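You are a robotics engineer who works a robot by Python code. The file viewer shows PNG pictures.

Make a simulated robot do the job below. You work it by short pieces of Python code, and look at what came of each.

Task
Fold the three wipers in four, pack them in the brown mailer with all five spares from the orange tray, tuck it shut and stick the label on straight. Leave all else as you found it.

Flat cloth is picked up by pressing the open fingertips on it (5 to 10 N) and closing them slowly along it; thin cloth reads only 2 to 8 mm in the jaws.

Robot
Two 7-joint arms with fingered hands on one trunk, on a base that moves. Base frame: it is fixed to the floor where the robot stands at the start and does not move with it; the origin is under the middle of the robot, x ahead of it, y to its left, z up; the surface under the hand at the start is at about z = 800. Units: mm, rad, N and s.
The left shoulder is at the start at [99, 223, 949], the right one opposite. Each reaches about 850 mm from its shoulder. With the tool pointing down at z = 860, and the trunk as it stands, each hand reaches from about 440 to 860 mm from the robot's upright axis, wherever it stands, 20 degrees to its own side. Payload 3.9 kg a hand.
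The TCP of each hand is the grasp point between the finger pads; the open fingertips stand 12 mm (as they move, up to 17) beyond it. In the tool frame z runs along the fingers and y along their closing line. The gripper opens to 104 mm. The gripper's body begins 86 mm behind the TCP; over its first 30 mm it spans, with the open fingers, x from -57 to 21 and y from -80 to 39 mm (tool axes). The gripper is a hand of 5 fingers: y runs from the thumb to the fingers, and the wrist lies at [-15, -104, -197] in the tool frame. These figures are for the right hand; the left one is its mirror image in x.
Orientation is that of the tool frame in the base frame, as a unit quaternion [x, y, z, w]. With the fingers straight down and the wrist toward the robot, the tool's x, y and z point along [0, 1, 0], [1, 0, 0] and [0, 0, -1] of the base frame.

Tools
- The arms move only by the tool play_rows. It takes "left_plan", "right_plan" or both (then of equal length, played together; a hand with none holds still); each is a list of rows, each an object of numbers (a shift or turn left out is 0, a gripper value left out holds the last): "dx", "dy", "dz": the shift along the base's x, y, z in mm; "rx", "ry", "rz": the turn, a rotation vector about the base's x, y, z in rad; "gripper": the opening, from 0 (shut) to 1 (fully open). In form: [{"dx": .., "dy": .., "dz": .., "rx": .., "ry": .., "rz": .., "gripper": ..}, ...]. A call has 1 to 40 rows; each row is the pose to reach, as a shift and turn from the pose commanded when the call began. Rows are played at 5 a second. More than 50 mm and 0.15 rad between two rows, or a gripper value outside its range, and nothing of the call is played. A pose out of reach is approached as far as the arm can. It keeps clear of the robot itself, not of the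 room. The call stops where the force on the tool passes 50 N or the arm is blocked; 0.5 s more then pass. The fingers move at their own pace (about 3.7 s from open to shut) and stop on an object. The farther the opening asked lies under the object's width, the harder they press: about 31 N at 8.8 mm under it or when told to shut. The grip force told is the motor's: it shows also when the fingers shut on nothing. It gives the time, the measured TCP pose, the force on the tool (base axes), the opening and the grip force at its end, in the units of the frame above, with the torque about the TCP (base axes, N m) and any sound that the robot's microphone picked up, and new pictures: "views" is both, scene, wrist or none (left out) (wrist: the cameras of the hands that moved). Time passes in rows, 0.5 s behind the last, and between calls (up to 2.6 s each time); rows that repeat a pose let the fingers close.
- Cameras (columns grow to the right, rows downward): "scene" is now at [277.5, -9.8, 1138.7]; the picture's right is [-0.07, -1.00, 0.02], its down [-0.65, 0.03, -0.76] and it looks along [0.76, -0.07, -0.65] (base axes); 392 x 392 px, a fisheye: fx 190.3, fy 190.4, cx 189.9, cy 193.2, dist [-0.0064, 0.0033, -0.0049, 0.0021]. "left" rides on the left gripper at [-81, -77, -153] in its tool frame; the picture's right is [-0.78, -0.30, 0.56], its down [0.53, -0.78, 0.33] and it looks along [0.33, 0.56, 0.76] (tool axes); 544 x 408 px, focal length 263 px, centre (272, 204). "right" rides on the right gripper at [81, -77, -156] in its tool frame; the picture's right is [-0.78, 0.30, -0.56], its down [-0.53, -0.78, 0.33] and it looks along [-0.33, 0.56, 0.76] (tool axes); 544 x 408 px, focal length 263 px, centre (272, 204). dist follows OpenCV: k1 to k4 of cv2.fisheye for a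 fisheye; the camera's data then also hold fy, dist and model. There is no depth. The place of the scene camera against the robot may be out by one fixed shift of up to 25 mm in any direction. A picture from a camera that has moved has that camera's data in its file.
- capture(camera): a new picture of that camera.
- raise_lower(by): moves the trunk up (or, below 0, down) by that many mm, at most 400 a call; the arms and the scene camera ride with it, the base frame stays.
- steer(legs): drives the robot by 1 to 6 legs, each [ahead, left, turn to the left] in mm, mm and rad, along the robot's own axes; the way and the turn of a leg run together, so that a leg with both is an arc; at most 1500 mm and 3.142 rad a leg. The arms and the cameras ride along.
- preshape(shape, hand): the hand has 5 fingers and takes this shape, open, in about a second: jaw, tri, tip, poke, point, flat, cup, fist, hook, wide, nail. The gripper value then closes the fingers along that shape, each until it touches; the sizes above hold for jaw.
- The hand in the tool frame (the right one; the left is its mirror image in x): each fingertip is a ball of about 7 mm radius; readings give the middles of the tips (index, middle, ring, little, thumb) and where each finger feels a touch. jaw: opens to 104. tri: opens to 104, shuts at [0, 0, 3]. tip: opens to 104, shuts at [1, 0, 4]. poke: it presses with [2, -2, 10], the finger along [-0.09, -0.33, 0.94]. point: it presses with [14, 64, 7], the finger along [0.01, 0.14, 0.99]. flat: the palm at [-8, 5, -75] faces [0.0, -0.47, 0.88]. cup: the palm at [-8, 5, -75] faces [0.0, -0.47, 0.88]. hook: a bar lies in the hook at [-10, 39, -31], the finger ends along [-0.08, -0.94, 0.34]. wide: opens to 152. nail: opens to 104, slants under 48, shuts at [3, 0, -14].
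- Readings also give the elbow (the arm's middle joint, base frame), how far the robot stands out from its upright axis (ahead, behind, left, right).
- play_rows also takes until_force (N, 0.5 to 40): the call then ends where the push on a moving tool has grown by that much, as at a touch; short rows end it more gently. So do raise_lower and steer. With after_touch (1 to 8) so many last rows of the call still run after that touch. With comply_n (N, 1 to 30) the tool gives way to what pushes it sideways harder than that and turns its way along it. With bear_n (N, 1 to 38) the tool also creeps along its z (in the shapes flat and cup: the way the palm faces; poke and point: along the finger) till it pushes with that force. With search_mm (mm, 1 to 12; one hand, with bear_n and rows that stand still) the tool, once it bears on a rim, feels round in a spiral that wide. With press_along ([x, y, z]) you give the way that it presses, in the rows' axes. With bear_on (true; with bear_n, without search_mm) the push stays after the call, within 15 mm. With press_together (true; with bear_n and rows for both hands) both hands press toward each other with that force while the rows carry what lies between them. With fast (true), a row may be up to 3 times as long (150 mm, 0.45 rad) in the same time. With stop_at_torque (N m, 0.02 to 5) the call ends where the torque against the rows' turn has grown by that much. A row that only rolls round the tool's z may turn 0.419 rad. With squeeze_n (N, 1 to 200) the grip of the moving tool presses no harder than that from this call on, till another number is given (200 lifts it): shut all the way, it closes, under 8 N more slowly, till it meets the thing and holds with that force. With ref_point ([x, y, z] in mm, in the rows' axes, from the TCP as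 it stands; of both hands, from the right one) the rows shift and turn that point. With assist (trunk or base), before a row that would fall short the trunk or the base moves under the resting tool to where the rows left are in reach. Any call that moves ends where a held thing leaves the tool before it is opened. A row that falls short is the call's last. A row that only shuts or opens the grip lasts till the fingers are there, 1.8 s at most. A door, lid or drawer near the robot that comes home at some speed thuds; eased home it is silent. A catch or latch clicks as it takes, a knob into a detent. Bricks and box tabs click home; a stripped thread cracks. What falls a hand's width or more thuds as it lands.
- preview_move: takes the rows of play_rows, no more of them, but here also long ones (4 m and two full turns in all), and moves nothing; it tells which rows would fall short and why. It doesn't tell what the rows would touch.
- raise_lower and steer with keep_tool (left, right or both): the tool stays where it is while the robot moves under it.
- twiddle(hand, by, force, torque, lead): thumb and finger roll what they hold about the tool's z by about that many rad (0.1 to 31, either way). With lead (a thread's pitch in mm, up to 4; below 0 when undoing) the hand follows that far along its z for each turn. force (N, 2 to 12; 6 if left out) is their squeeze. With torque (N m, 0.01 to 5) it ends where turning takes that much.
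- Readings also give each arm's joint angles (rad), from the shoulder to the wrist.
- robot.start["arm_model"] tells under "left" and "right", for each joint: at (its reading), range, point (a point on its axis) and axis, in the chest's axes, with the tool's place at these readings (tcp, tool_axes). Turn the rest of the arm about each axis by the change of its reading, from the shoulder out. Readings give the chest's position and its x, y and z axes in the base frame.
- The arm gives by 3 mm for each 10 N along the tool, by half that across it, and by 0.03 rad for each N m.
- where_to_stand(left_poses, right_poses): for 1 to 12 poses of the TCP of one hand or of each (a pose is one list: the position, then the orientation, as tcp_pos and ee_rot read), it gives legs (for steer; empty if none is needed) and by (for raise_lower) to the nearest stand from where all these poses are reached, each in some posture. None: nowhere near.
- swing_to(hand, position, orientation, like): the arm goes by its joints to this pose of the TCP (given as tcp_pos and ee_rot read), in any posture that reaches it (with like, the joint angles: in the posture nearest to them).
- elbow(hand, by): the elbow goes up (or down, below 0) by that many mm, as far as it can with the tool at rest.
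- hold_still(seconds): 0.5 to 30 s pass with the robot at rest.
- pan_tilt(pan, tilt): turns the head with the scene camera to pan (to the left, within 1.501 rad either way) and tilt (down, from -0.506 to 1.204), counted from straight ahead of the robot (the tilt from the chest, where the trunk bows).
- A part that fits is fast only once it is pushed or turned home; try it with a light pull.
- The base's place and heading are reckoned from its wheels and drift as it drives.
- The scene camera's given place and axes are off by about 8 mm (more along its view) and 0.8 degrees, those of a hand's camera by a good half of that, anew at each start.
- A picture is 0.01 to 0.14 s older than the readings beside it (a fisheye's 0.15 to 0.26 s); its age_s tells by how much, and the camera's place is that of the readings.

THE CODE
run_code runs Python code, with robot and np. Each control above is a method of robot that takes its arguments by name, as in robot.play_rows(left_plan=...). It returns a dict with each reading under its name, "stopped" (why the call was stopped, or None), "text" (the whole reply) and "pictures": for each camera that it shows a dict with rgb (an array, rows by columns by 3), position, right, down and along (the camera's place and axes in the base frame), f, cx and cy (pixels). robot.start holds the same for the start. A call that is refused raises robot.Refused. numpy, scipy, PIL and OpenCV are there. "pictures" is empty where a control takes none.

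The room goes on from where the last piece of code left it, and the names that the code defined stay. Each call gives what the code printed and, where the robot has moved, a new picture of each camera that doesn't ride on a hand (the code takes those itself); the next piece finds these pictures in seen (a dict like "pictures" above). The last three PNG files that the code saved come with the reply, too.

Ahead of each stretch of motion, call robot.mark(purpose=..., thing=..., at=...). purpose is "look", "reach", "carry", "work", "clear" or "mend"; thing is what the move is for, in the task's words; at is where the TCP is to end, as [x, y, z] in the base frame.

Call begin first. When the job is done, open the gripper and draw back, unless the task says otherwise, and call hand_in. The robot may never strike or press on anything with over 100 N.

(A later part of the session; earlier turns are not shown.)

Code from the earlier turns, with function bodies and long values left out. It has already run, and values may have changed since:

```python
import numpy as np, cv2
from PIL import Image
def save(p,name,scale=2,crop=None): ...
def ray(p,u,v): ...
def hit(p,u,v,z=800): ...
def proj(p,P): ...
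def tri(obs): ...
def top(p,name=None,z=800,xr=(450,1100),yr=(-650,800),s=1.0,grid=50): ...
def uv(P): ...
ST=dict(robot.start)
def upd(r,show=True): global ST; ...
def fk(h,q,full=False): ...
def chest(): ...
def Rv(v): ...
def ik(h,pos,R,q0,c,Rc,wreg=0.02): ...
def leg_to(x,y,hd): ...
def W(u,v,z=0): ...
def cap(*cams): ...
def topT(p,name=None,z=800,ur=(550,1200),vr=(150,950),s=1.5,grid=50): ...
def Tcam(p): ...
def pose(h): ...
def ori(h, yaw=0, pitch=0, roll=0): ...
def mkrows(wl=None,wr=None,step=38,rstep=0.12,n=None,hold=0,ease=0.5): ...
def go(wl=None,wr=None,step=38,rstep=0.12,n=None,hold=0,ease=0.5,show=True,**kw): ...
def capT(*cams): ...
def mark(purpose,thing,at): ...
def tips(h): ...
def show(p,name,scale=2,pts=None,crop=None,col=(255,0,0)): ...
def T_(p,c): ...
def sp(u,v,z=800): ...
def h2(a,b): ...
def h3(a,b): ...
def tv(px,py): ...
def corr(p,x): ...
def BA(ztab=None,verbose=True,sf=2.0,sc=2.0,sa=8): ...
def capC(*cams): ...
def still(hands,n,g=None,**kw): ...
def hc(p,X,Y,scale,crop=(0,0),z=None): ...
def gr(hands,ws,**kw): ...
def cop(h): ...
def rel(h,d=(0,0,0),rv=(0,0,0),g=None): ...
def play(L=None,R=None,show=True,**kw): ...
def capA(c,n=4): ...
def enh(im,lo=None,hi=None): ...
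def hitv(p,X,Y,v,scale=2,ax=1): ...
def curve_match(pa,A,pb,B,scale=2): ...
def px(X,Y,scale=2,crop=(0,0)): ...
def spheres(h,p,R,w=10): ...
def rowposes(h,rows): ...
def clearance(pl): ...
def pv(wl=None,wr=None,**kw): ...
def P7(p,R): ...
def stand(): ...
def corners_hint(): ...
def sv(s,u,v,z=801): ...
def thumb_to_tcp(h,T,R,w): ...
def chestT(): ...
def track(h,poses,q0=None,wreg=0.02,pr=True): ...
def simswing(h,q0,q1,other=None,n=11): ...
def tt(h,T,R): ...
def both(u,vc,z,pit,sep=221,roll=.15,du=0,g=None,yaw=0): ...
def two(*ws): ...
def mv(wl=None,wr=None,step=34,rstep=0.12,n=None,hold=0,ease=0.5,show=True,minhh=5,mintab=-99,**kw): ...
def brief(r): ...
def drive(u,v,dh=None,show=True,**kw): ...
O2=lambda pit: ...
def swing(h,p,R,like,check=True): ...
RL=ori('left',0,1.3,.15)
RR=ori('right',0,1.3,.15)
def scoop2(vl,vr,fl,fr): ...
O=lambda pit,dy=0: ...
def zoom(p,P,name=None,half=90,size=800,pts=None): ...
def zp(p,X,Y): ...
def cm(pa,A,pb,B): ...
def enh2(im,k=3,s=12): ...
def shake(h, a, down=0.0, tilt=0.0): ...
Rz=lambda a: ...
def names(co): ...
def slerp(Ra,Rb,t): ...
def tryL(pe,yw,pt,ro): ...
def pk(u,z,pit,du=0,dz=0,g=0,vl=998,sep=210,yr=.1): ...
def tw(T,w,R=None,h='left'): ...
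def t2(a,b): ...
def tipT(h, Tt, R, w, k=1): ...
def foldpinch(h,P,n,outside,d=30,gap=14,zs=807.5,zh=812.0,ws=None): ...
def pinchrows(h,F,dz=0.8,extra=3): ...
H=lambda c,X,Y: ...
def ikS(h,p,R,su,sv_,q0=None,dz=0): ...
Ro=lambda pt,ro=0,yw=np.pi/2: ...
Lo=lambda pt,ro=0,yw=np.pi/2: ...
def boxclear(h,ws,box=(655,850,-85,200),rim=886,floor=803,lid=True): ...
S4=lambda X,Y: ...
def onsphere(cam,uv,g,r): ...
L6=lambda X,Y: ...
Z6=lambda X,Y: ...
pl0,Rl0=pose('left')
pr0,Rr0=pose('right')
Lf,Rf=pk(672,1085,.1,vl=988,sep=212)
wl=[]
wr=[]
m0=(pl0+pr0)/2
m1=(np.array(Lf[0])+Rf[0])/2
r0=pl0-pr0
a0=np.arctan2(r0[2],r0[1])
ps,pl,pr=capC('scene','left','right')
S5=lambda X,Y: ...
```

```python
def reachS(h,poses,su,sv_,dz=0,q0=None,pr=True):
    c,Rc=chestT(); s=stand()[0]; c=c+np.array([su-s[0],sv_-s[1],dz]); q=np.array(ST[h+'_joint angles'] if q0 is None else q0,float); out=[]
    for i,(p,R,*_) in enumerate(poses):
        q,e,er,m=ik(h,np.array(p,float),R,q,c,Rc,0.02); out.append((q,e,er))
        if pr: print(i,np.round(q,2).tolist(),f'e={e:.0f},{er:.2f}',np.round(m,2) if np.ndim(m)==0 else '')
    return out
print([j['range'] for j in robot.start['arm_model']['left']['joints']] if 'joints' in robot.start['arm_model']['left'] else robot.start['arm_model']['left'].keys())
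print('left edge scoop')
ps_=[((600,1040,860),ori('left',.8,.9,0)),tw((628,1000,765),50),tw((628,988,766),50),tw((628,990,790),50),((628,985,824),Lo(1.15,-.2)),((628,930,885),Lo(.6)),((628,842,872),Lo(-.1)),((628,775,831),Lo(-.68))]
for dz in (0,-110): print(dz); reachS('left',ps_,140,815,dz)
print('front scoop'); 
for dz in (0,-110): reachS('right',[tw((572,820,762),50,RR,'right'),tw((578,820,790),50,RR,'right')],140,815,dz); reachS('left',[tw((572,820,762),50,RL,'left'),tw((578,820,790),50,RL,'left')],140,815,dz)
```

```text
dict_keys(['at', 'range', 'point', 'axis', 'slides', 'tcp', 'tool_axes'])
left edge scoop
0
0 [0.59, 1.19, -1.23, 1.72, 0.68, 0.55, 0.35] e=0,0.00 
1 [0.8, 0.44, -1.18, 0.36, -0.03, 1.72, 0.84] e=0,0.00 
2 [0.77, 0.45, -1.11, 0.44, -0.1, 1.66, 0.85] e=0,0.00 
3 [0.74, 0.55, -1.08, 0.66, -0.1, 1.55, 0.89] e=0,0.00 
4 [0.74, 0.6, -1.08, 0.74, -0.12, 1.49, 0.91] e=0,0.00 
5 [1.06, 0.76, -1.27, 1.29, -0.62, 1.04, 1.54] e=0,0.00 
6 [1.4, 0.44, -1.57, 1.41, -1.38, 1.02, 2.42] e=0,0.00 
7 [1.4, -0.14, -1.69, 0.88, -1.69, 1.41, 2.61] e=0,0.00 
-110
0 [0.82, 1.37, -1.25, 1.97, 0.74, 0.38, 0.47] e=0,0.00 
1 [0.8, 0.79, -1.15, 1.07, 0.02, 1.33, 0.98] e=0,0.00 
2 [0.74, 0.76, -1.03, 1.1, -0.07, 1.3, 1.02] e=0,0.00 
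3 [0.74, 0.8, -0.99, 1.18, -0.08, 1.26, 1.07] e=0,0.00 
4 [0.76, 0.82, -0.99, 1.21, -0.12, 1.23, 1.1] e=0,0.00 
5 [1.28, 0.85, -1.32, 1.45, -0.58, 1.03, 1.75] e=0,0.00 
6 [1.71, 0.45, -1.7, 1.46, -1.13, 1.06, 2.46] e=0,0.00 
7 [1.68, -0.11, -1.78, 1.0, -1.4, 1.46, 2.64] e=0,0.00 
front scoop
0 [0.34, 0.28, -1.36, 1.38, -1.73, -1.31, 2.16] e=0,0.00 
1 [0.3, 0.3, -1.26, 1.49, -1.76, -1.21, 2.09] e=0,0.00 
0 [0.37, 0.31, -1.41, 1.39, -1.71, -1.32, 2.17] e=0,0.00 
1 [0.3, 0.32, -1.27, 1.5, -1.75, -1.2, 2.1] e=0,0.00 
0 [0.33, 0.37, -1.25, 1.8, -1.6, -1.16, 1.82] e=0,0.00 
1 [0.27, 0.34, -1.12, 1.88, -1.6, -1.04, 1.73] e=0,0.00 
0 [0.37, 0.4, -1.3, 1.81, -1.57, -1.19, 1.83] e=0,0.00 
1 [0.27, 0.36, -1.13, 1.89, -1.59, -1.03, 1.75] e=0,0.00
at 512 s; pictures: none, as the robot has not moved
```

```python
mark('work','pink wiper',(563,991,1085))
drive(140,815,show=True)
ps,pl,pr=capC('scene','left','right')
show(pr,'r.png',2); show(pl,'l.png',2)
```

```text
t=514.0 stopped=None
 L uvz[ 562.44  991.24 1085.4 ] z^[0.1, -0.15, -0.98] y^[1.0, -0.0, 0.1] F[ 0.02 -0.1  -0.3 ] w=0.0 g=30.6 q=[2.2, 1.0, -1.9, 2.3, 1.2, -1.2, 1.4]
 R uvz[ 562.67  779.44 1084.2 ] z^[0.08, 0.16, -0.98] y^[0.99, 0.09, 0.1] F[ 0.82 -0.07  0.  ] w=0.0 g=31.1 q=[1.3, 0.4, -0.9, 2.2, 0.9, -1.9, 1.3]
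stand (array([142.82, 811.99,   0.  ]), 0.009000000000000008)
at 514 s; pictures: scene, r.png, l.png
```

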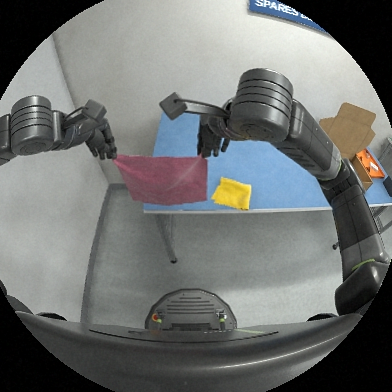

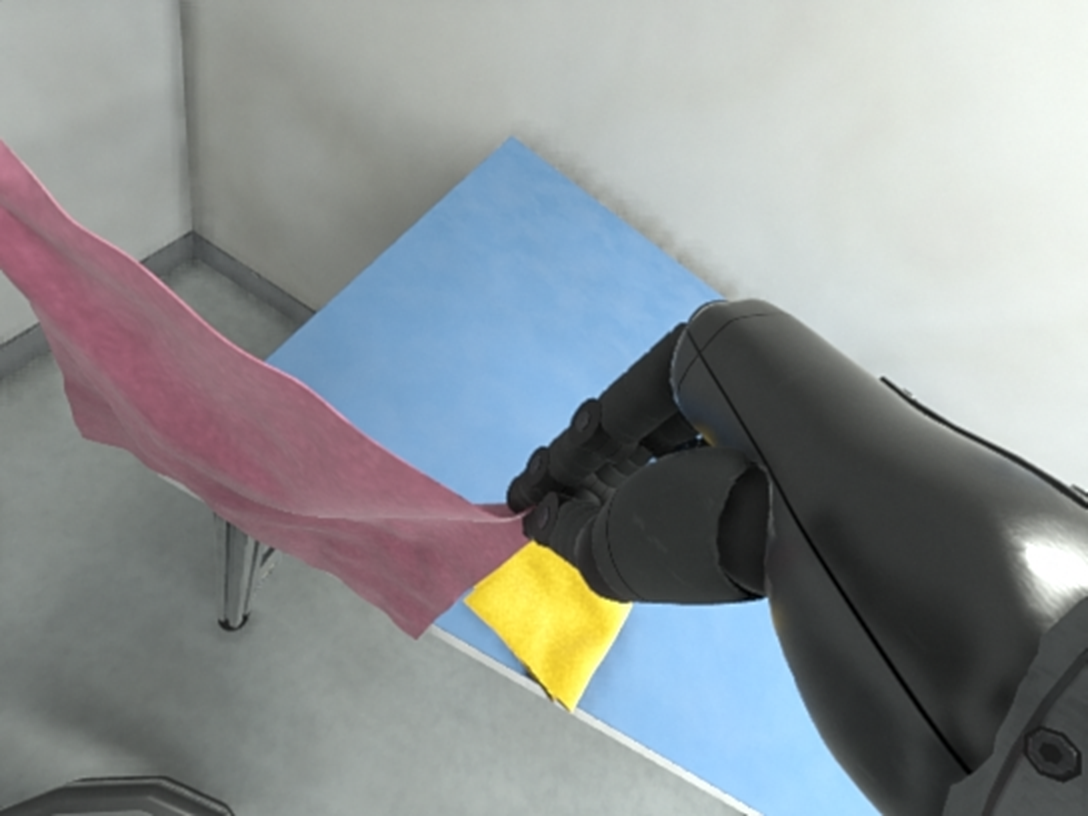

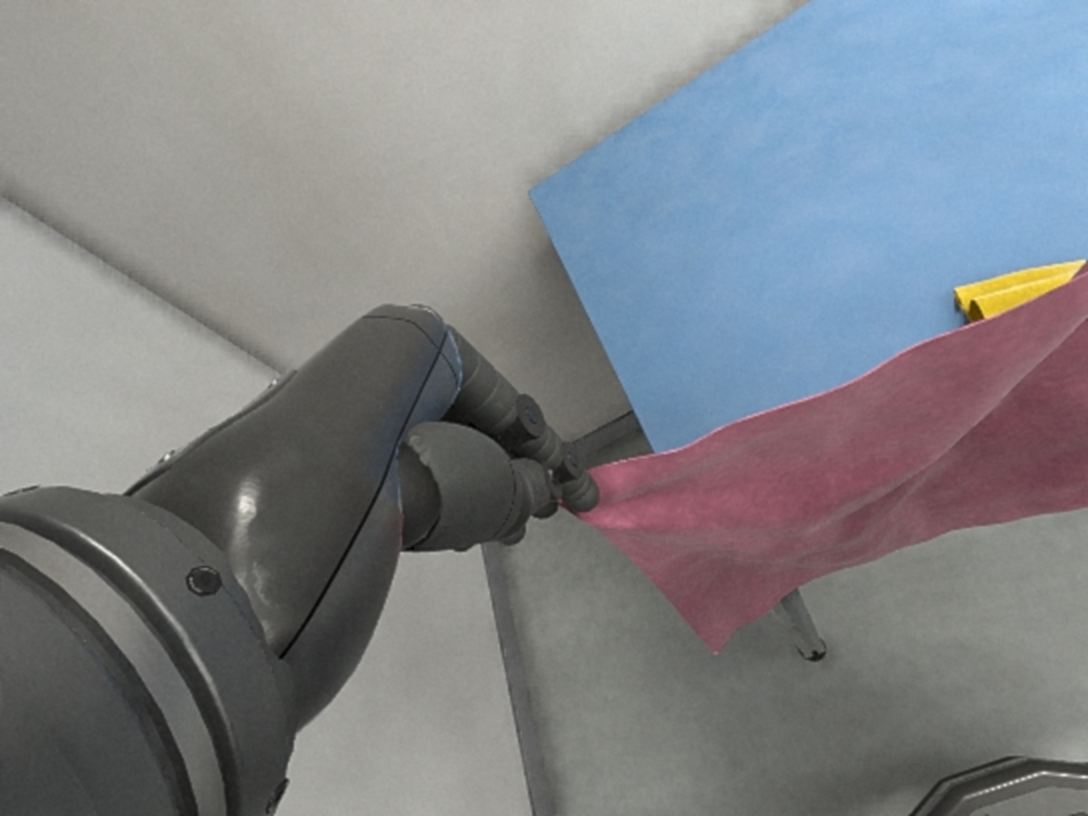

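```python
wl,wr=two(pk(560,1040,.1,dz=-12,vl=995,sep=218),pk(566,1006,.1,dz=-16,vl=996,sep=220))
mark('work','pink wiper',(566,996,1006))
mv(wl,wr,step=20)
ps,pl,pr=capC('scene','left','right')
show(ps,'s.png',5,crop=(70,110,250,290)); show(pr,'r.png',2); show(pl,'l.png',2)
```

```text
6 rows hand-hand (50, 0, 0, 0)  table (np.float64(177.6), 5, 'right', 13)
t=516.3 stopped=None
 L uvz[ 565.09  995.61 1006.  ] z^[0.1, -0.15, -0.98] y^[1.0, -0.0, 0.1] F[-0.4  -1.28 -0.1 ] w=0.0 g=31.1 q=[2.0, 1.1, -2.0, 2.3, 0.9, -1.1, 1.5]
 R uvz[565.49 775.74 990.  ] z^[0.08, 0.16, -0.98] y^[0.99, 0.09, 0.1] F[0.83 1.14 0.2 ] w=0.0 g=30.7 q=[1.2, 0.6, -1.1, 2.2, 0.7, -1.7, 1.3]
at 517 s; pictures: scene, s.png, r.png, l.png
```

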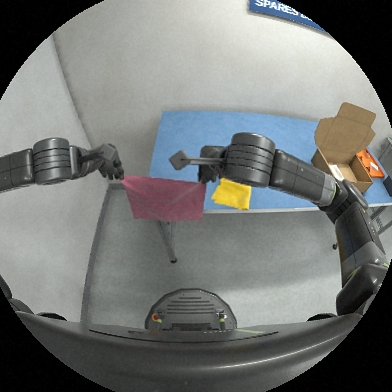

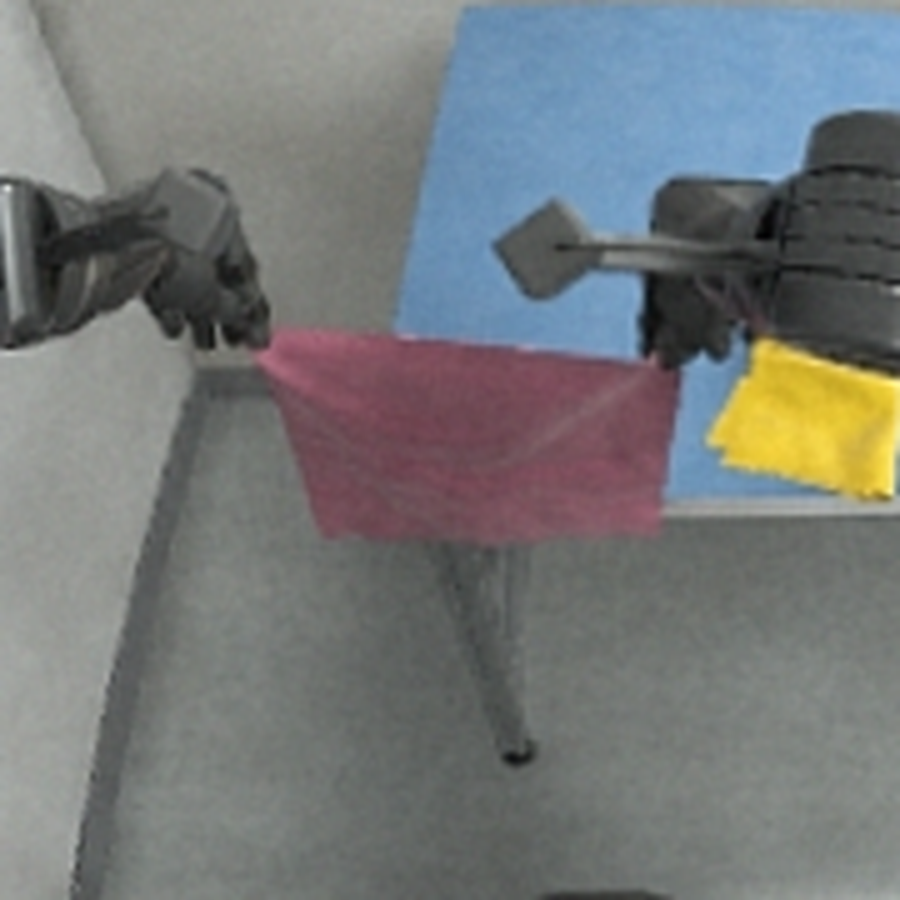

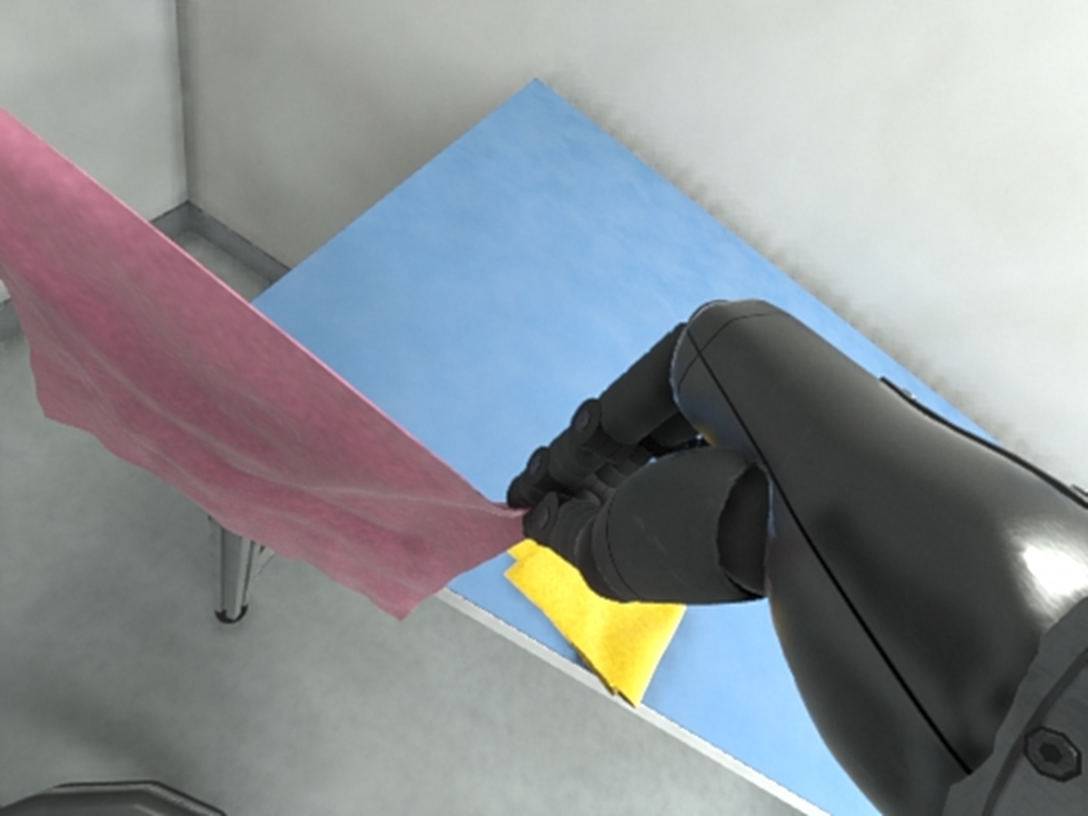

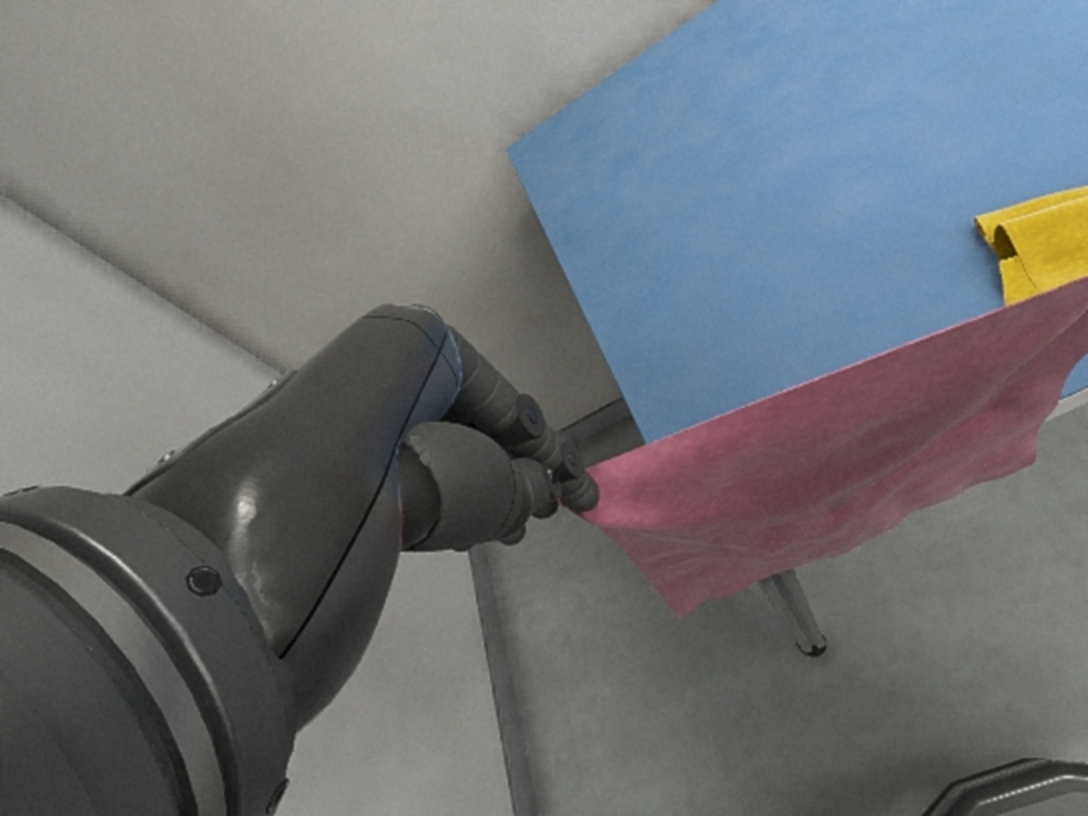

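```python
S5=lambda X,Y:(ps,70+(X+.5)/5-.5,110+(Y+.5)/5-.5)
print('BL',tri([S5(325,540),H(pr,45,417),H(pl,681,617)]))
print('BR',tri([S5(661,535),H(pr,402,619),H(pl,1034,463)]))
print('edge',hit(*H(pr,447,586),800.2),hit(*H(pr,835,812),800.2),hit(*H(pl,1060,400),800.2),hit(*H(pl,647,441),800.2))
```

```text
BL (array([ 566.6 , 1013.01,  777.04]), [1.411996920398282, 1.793607950460528, 1.6804721340691249])
BR (array([566.84, 771.55, 781.31]), [3.3013465936660364, 3.256327259396287, 2.4982415134927387])
edge [590.01 757.55 800.2 ] [590.96 408.5  800.2 ] [588.84 746.09 800.2 ] [697.56 978.99 800.2 ]
at 517 s; pictures: none, as the robot has not moved
```

```python
K=dict(vl=988,sep=216)
wl,wr=two(pk(590,1002,.1,du=0,dz=-19,**K),pk(645,987,.1,du=-3,dz=-19,**K),pk(697,946,.1,du=-7,dz=-18,**K),pk(732,897,.1,du=-11,dz=-15,**K))
mark('work','pink wiper',(732,988,897))
mv(wl,wr,step=22)
ps,pl,pr=capC('scene','left','right')
show(ps,'s.png',5,crop=(70,90,250,270)); show(pr,'r.png',2); show(pl,'l.png',2)
```

```text
11 rows hand-hand (54, 1, 0, 0)  table (np.float64(69.1), 10, 'right', 16)
t=519.7 stopped=None
 L uvz[732.27 987.32 897.2 ] z^[0.1, -0.15, -0.98] y^[0.99, -0.0, 0.1] F[ 0.   0.  -0.4] w=0.0 g=30.7 q=[1.7, 0.7, -2.0, 1.6, 0.8, -0.7, 1.4]
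 R uvz[721.31 772.01 881.9 ] z^[0.09, 0.15, -0.98] y^[0.99, 0.1, 0.1] F[ 0.56 -0.32  0.2 ] w=0.0 g=31.0 q=[1.1, 0.5, -1.2, 1.6, 0.6, -1.2, 1.1]
at 520 s; pictures: scene, s.png, r.png, l.png
```

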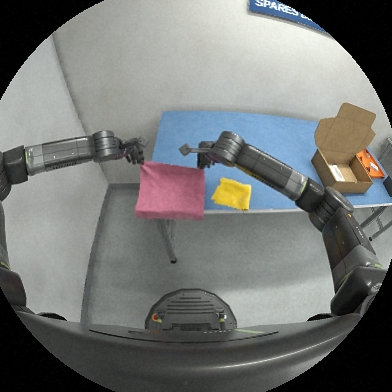

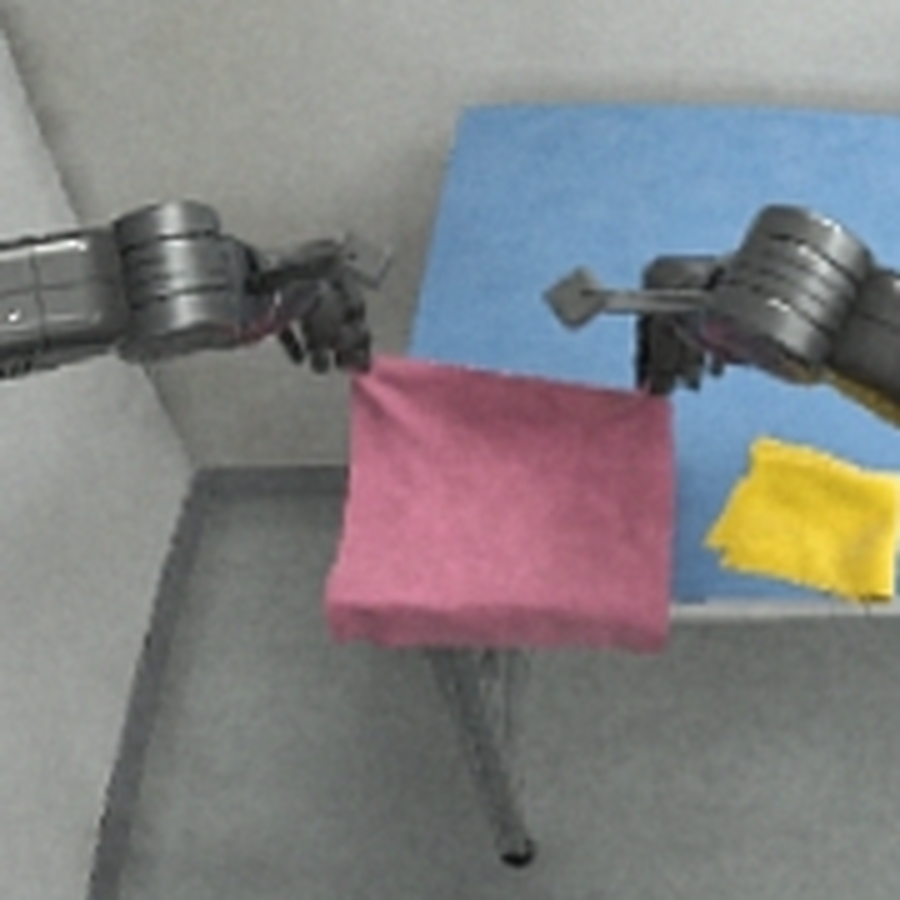

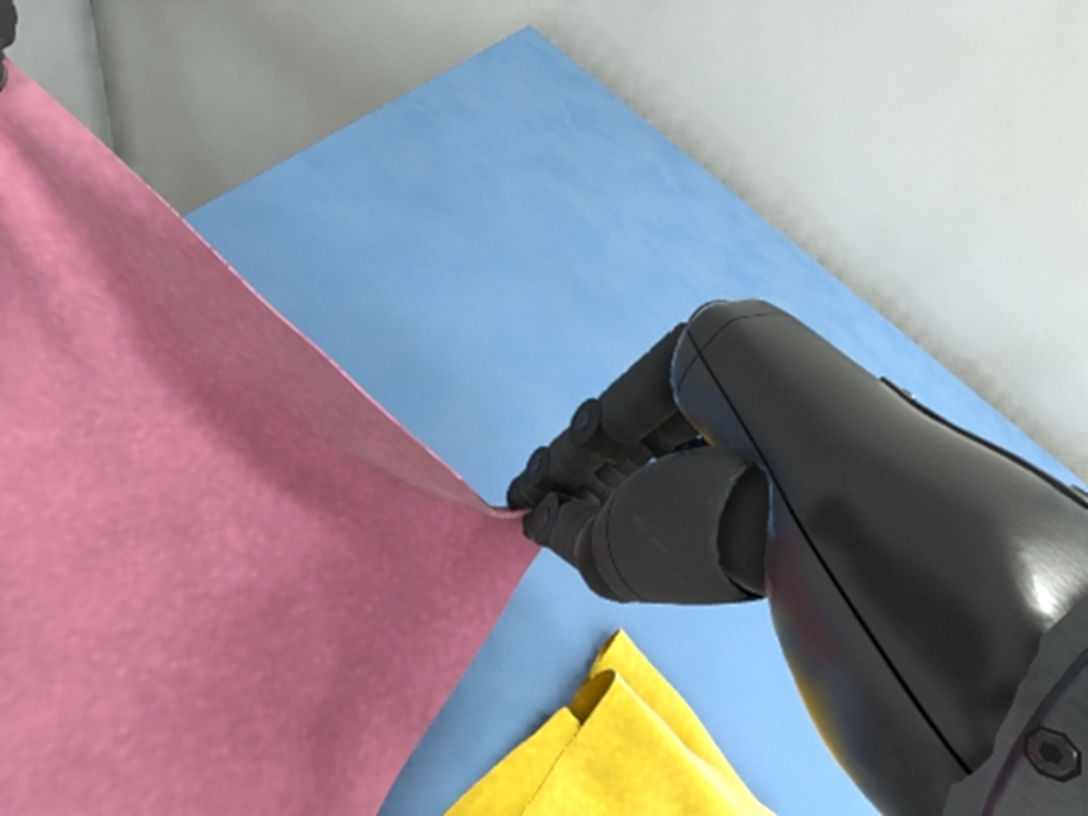

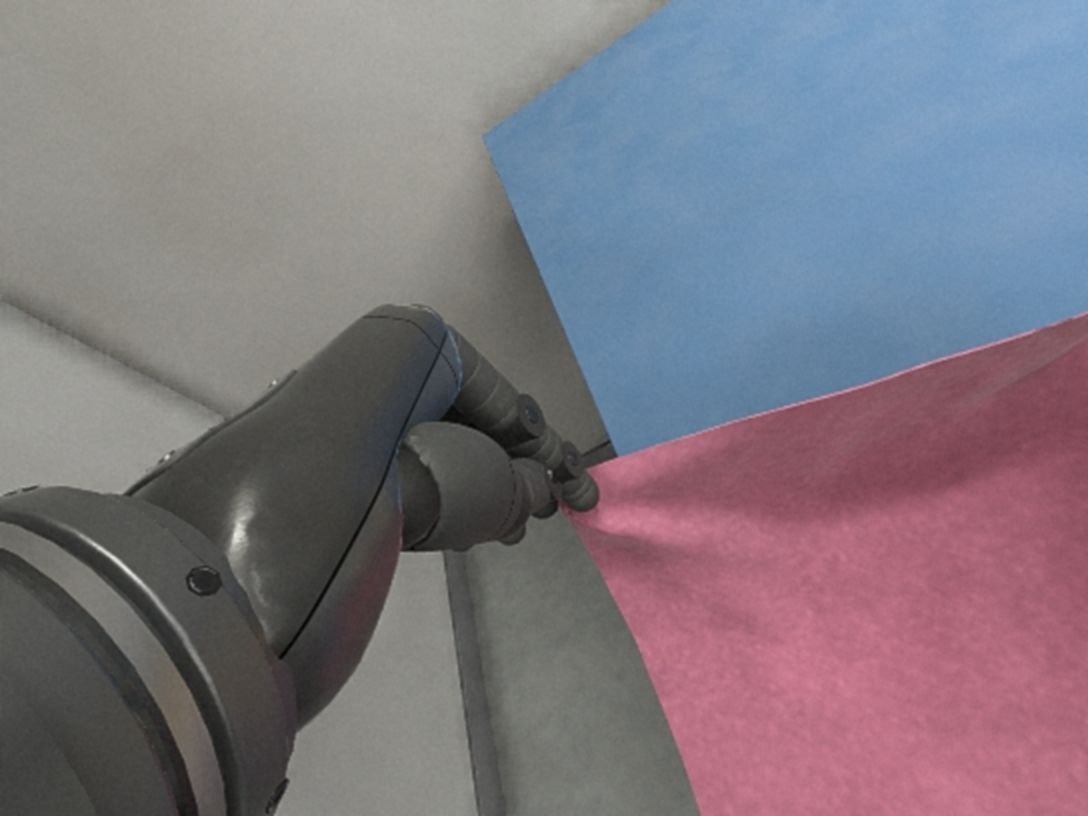

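```python
ps=capA('scene',4)
S5=lambda X,Y:(ps,70+(X+.5)/5-.5,90+(Y+.5)/5-.5)
for q in [(335,641),(500,647),(665,651),(328,600),(680,603)]:
    print(q,[hit(*S5(*q),z).round() for z in (800,790,780,770)])
for q in [(380,815),(470,655)]: print('R side',hit(*H(pr,*q),803).round())
for q in [(700,815),(650,665)]: print('L side',hit(*H(pl,*q),803).round())
show(ps,'s.png',10,crop=(125,150,225,240))
```

```text
(335, 641) [array([556., 997., 800.]), array([ 561., 1000.,  790.]), array([ 567., 1003.,  780.]), array([ 572., 1007.,  770.])]
(500, 647) [array([553., 880., 800.]), array([558., 882., 790.]), array([563., 883., 780.]), array([569., 884., 770.])]
(665, 651) [array([549., 769., 800.]), array([554., 768., 790.]), array([560., 767., 780.]), array([565., 767., 770.])]
(328, 600) [array([ 589., 1007.,  800.]), array([ 595., 1010.,  790.]), array([ 601., 1014.,  780.]), array([ 607., 1017.,  770.])]
(680, 603) [array([587., 757., 800.]), array([593., 756., 790.]), array([599., 755., 780.]), array([605., 754., 770.])]
R side [627. 758. 803.]
R side [688. 751. 803.]
L side [ 629. 1006.  803.]
L side [ 686. 1004.  803.]
at 520 s; pictures: s.png
```

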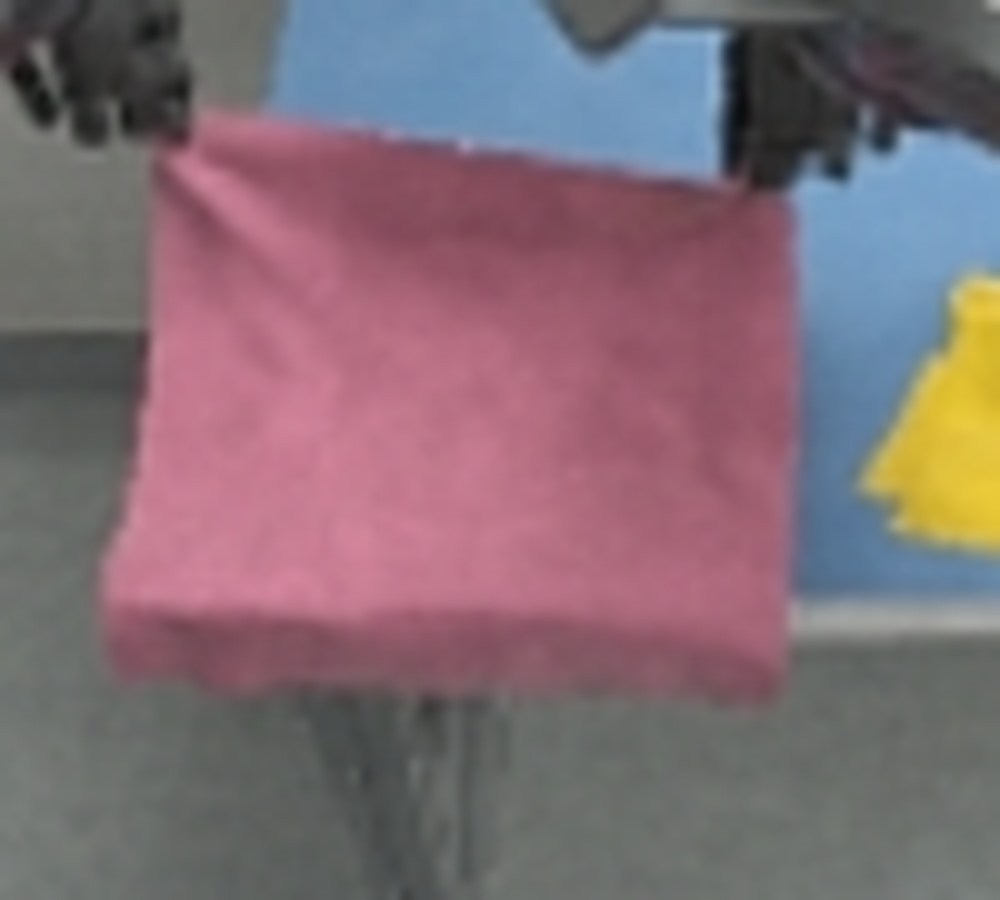

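```python
pl=capA('left',8); pr=capA('right',8)
from scipy import ndimage as ndi
def hp(p,s1=0.8,s2=4):
    g=p['rgb'].astype(np.float32).mean(2); return ndi.gaussian_filter(g,s1)-ndi.gaussian_filter(g,s2)
def samp(p,g,P):
    uv=proj(p,P).astype(np.float32); ok=(uv[...,0]>2)&(uv[...,0]<g.shape[1]-3)&(uv[...,1]>2)&(uv[...,1]<g.shape[0]-3)
    return cv2.remap(g,uv[...,0],uv[...,1],cv2.INTER_LINEAR),ok
gl,gr=hp(pl),hp(pr)
a,b=np.meshgrid(np.arange(-9,10,1.),np.arange(-40,41,1.),indexing='ij')
for u in range(610,730,12):
    best=[]
    for z in np.arange(798,890,1.):
        for sl in (0,.25,.5,.8):
            for du in (-2,0,2):
                P=np.stack([u+a*np.cos(sl),880+b,z+a*np.sin(sl)],-1)
                A,o1=samp(pl,gl,P); B,o2=samp(pr,gr,P+np.array([du,0,0])); o=o1&o2
                if o.sum()<500: continue
                best.append((np.corrcoef(A[o],B[o])[0,1],z,sl,du))
    best.sort(reverse=True); print(u,[(round(c,2),z,s,d) for c,z,s,d in best[:3]])
```

```text
610 []
622 []
634 [(np.float64(0.89), np.float64(804.0), 0, 0), (np.float64(0.85), np.float64(803.0), 0, 0), (np.float64(0.81), np.float64(805.0), 0, 0)]
646 [(np.float64(0.89), np.float64(804.0), 0, 0), (np.float64(0.88), np.float64(803.0), 0, 0), (np.float64(0.81), np.float64(804.0), 0.25, 0)]
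658 [(np.float64(0.87), np.float64(804.0), 0.25, 0), (np.float64(0.87), np.float64(804.0), 0, 0), (np.float64(0.86), np.float64(805.0), 0, 0)]
670 [(np.float64(0.79), np.float64(807.0), 0.25, 0), (np.float64(0.79), np.float64(806.0), 0.25, 0), (np.float64(0.75), np.float64(806.0), 0, 0)]
682 [(np.float64(0.82), np.float64(810.0), 0.5, 0), (np.float64(0.81), np.float64(810.0), 0.25, 0), (np.float64(0.81), np.float64(811.0), 0.5, 0)]
694 [(np.float64(0.9), np.float64(816.0), 0.5, 0), (np.float64(0.89), np.float64(817.0), 0.5, 0), (np.float64(0.85), np.float64(815.0), 0.5, 0)]
706 [(np.float64(0.88), np.float64(825.0), 0.8, 0), (np.float64(0.86), np.float64(826.0), 0.8, 0), (np.float64(0.85), np.float64(824.0), 0.8, 0)]
718 [(np.float64(0.89), np.float64(889.0), 0, 0), (np.float64(0.89), np.float64(889.0), 0.25, 0), (np.float64(0.89), np.float64(889.0), 0.5, 0)]
at 520 s; pictures: none, as the robot has not moved
```

```python
wl,wr=two(pk(757,897,.1,du=-12,dz=-14,**K))
mark('work','pink wiper',(757,988,897))
mv(wl,wr,n=5)
ps=capA('scene',4); pl=capA('left',6); pr=capA('right',6)
show(ps,'s.png',10,crop=(125,150,225,240))
def profile(us,v=880,zr=(798,890),hw=40):
    gl,gr=hp(pl),hp(pr); a,b=np.meshgrid(np.arange(-9,10,1.),np.arange(-hw,hw+1,1.),indexing='ij'); out=[]
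    for u in us:
        best=[(-1,0,0)]
        for z in np.arange(*zr,1.):
            for sl in (0,.25,.5,.8):
                P=np.stack([u+a*np.cos(sl),v+b,z+a*np.sin(sl)],-1)
                A,o1=samp(pl,gl,P); B,o2=samp(pr,gr,P); o=o1&o2
                if o.sum()<400: continue
                best.append((round(float(np.corrcoef(A[o],B[o])[0,1]),2),float(z),sl))
        out.append((u,max(best)))
    return out
print(profile(range(655,750,12),zr=(798,870)))
```

```text
5 rows hand-hand (54, 0, 0, 0)  table (np.float64(69.2), 0, 'right', 16)
t=521.7 stopped=None
 L uvz[756.89 988.51 896.9 ] z^[0.1, -0.14, -0.98] y^[0.99, -0.0, 0.1] F[-0.53 -0.49 -0.4 ] w=0.0 g=31.0 q=[1.7, 0.7, -2.0, 1.5, 0.9, -0.7, 1.3]
 R uvz[744.97 771.63 883.1 ] z^[0.08, 0.16, -0.98] y^[0.99, 0.1, 0.1] F[0.55 0.39 0.1 ] w=0.0 g=30.9 q=[1.1, 0.4, -1.2, 1.5, 0.6, -1.1, 1.0]
[(655, (0.86, 805.0, 0)), (667, (0.84, 807.0, 0.25)), (679, (0.86, 812.0, 0.5)), (691, (0.82, 817.0, 0.5)), (703, (0.67, 823.0, 0.5)), (715, (0.65, 829.0, 0.5)), (727, (0.67, 837.0, 0.8)), (739, (0.54, 850.0, 0.8))]
at 522 s; pictures: scene, s.png
```

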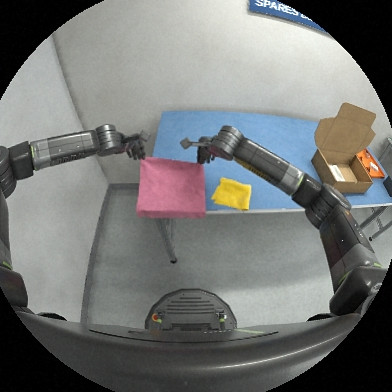

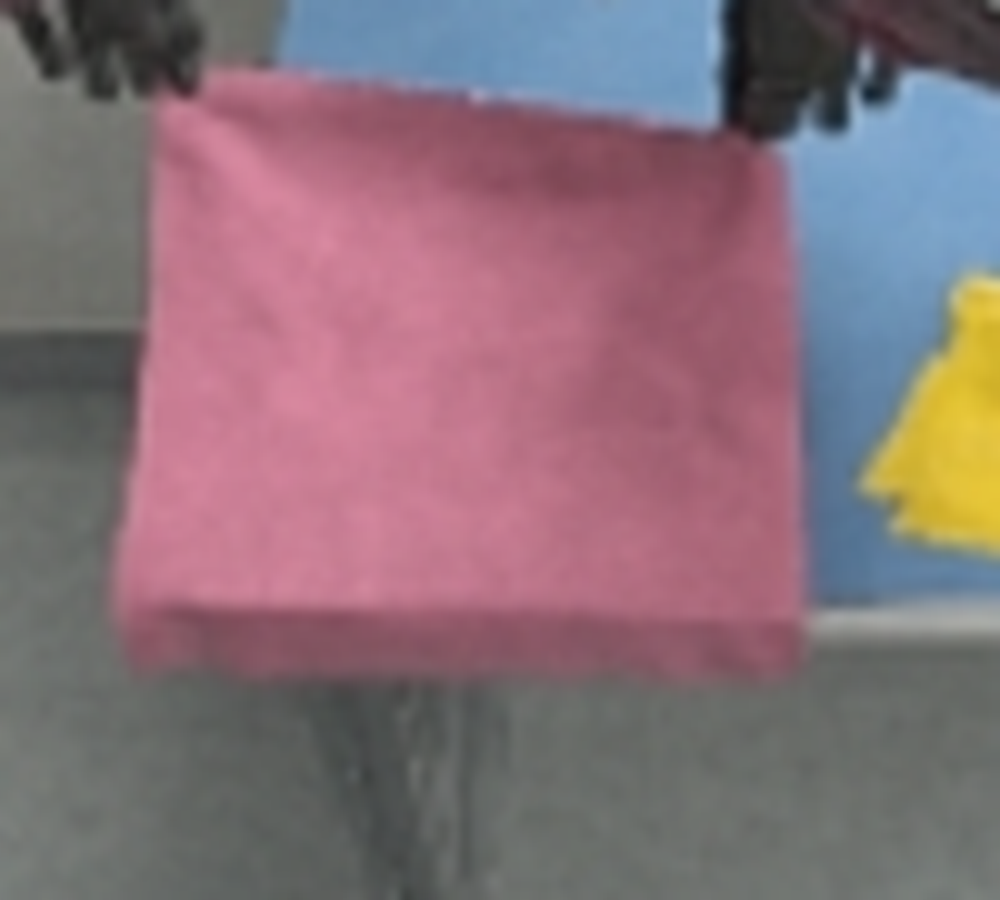

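```python
a=top(pl,None,804,(600,720),(940,1040),5,20); b=top(pr,None,804,(600,720),(710,810),5,20)
Image.fromarray(np.hstack([a,b])).save('z.png')
S10=lambda X,Y:(ps,125+(X+.5)/10-.5,150+(Y+.5)/10-.5)
for q in [(117,590),(130,500),(805,610),(803,450)]: print(hit(*S10(*q),803).round())
```

```text
[ 592. 1003.  803.]
[ 631. 1004.  803.]
[584. 759. 803.]
[652. 757. 803.]
at 522 s; pictures: z.png
```

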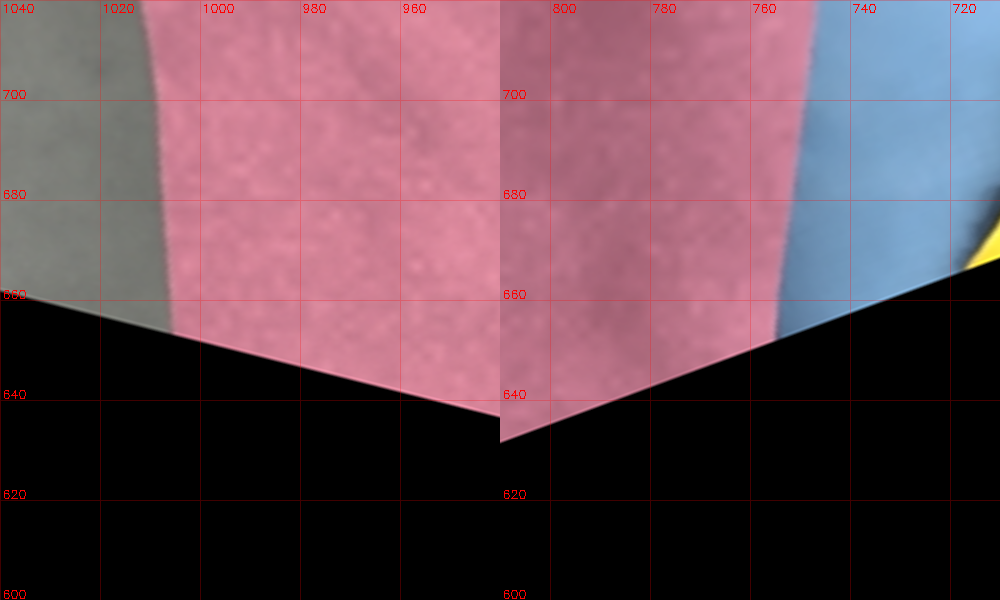

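```python
K=dict(vl=989.5,sep=217)
wl,wr=two(pk(728,903,.18,du=-8,dz=-17,**K),pk(690,910,.3,du=-2,dz=-19,**K),pk(632,890,.5,du=9,dz=-17,**K),pk(594,854,.65,du=16,dz=-9,**K),pk(571,822,.7,du=18,dz=1,**K))
mark('work','pink wiper',(571,989,822))
mv(wl,wr,step=22,rstep=.08)
ps=capA('scene',3); pl=capA('left',3); pr=capA('right',3)
show(ps,'s.png',8,crop=(115,150,235,250)); show(pr,'r.png',2); show(pl,'l.png',2)
```

```text
12 rows hand-hand (56, 0, 0, 0)  table (np.float64(7.0), 11, 'right', 16)
t=525.6 stopped=None
 L uvz[571.54 990.06 822.4 ] z^[0.64, -0.15, -0.76] y^[0.77, 0.0, 0.64] F[0.05 0.31 0.4 ] w=0.0 g=31.2 q=[1.1, 0.9, -2.0, 2.1, -0.7, -1.3, 2.2]
 R uvz[588.27 773.19 823.7 ] z^[0.62, 0.21, -0.76] y^[0.76, 0.08, 0.64] F[ 0.51  0.59 -0.2 ] w=0.0 g=30.6 q=[0.5, 0.6, -1.4, 2.0, -0.7, -1.1, 1.6]
at 526 s; pictures: scene, s.png, r.png, l.png
```

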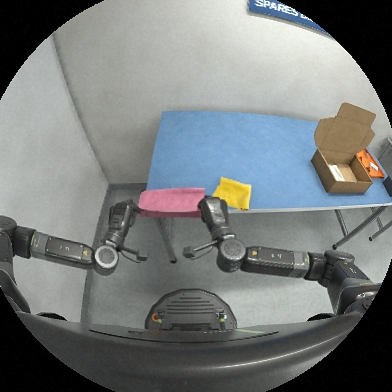

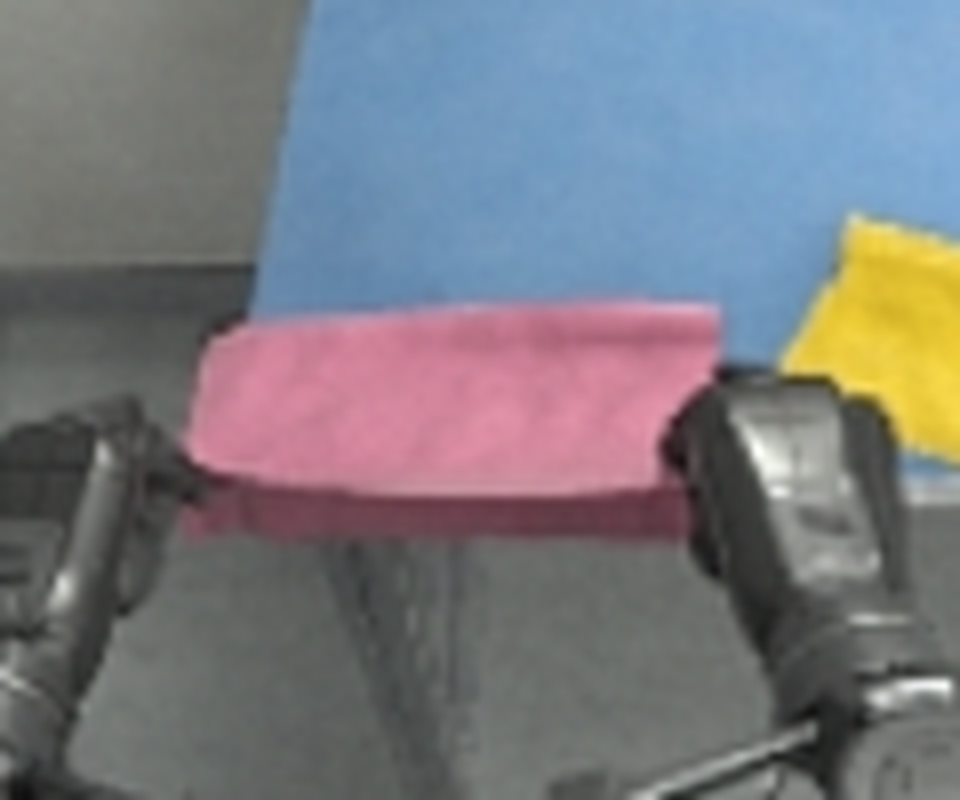

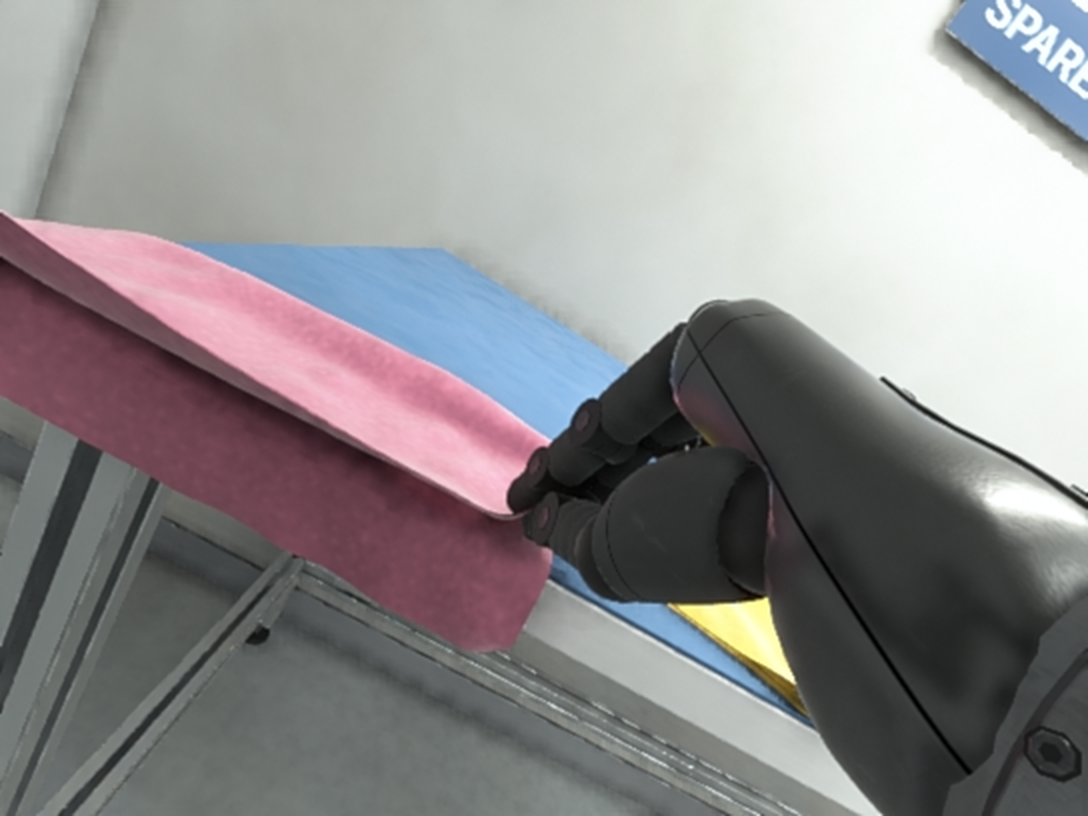

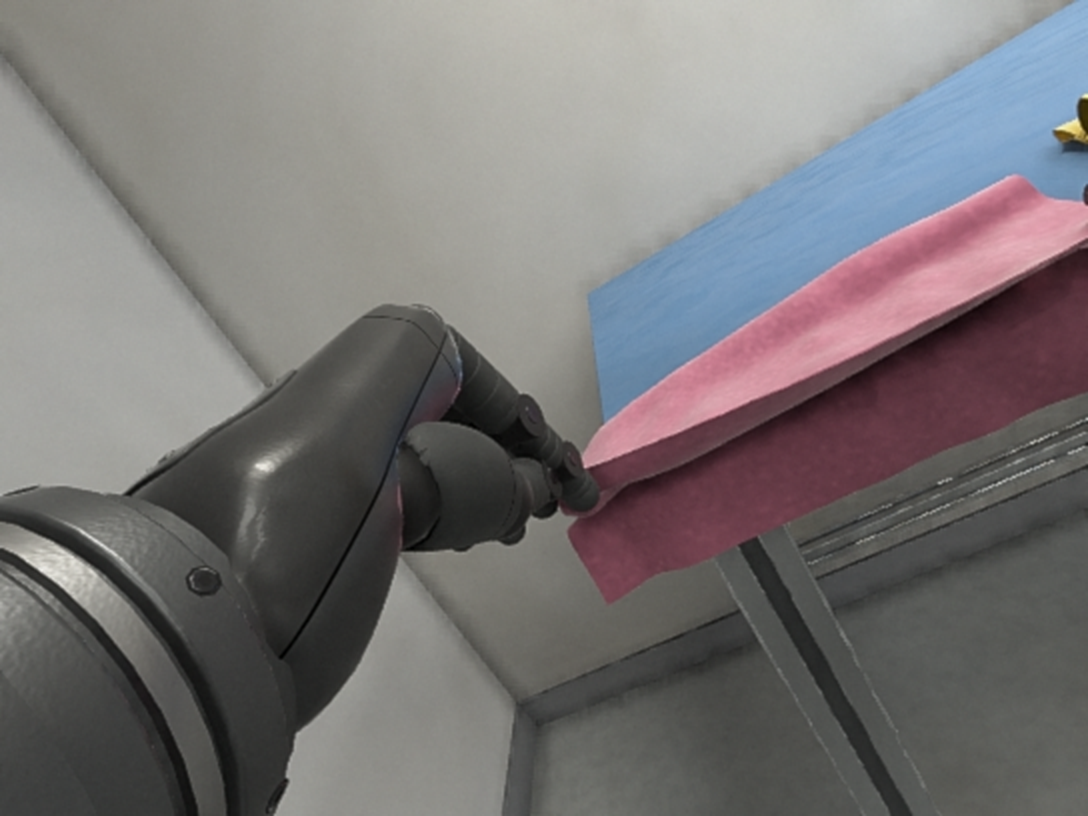

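```python
S8=lambda X,Y:(ps,115+(X+.5)/8-.5,150+(Y+.5)/8-.5)
print('BL',tri([S8(188,538),H(pl,610,603)]))
print('BR',tri([S8(695,533),H(pr,508,649)]))
print('foldR',tri([S8(719,306),H(pl,1018,175)]))
def curve3d(pa,ca,pb,cb):
    # ca, cb: polylines (2x px) of the same curve in two cameras
    cb=np.array(cb,float); t=np.linspace(0,len(cb)-1,400); B=np.stack([np.interp(t,range(len(cb)),cb[:,i]) for i in (0,1)],1); out=[]
    for q in ca:
        rs=[tri([pa(*q),pb(*b)]) for b in B]; i=int(np.argmin([r[1][0] for r in rs])); out.append((rs[i][0].round(1),round(rs[i][1][0],2)))
    return out
hl=lambda X,Y:H(pl,X,Y); hr=lambda X,Y:H(pr,X,Y)
print('bottom hem',curve3d(hr,[(0,395),(160,483),(298,555),(460,648)],S8,[(188,538),(300,543),(450,540),(600,540),(695,533)]))
print('bottom hem L',curve3d(hl,[(660,575),(790,522),(900,472),(1080,400)],S8,[(188,538),(300,543),(450,540),(600,540),(695,533)]))
print('top hem',curve3d(hr,[(0,212),(150,315),(300,410),(490,512)],S8,[(190,460),(260,480),(380,496),(500,498),(600,494),(680,478)]))
print('fold',[hit(*S8(*q),818).round() for q in [(210,340),(300,318),(450,307),(600,300),(719,306)]])
```

```text
BL (array([ 578.26, 1003.48,  764.73]), [0.0064351211763911806, 0.006244227382558949])
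BR (array([566.84, 766.23, 784.71]), [6.164519741323481, 6.1642940540296465])
foldR (array([667.28, 756.51, 818.72]), [2.5205707765081318, 2.52055020868882])
bottom hem [(array([574.6, 941. , 768.8]), 0.01), (array([578.8, 888.8, 764.1]), 0.04), (array([578.9, 837.5, 764.4]), 0.05), (array([587.2, 768.8, 754.6]), 0.61)]
bottom hem L [(array([574.7, 977.5, 769.9]), 0.11), (array([576.8, 922.1, 765.8]), 0.12), (array([579. , 877.8, 764.2]), 0.03), (array([582.3, 812.7, 758.1]), 0.05)]
top hem [(array([573.6, 954.4, 824.3]), 0.02), (array([567.1, 903.5, 823. ]), 0.06), (array([568.3, 855.8, 819.6]), 0.03), (array([576.9, 789.5, 816.8]), 0.03)]
fold [array([653., 992., 818.]), array([665., 950., 818.]), array([670., 881., 818.]), array([674., 812., 818.]), array([670., 758., 818.])]
at 526 s; pictures: none, as the robot has not moved
```

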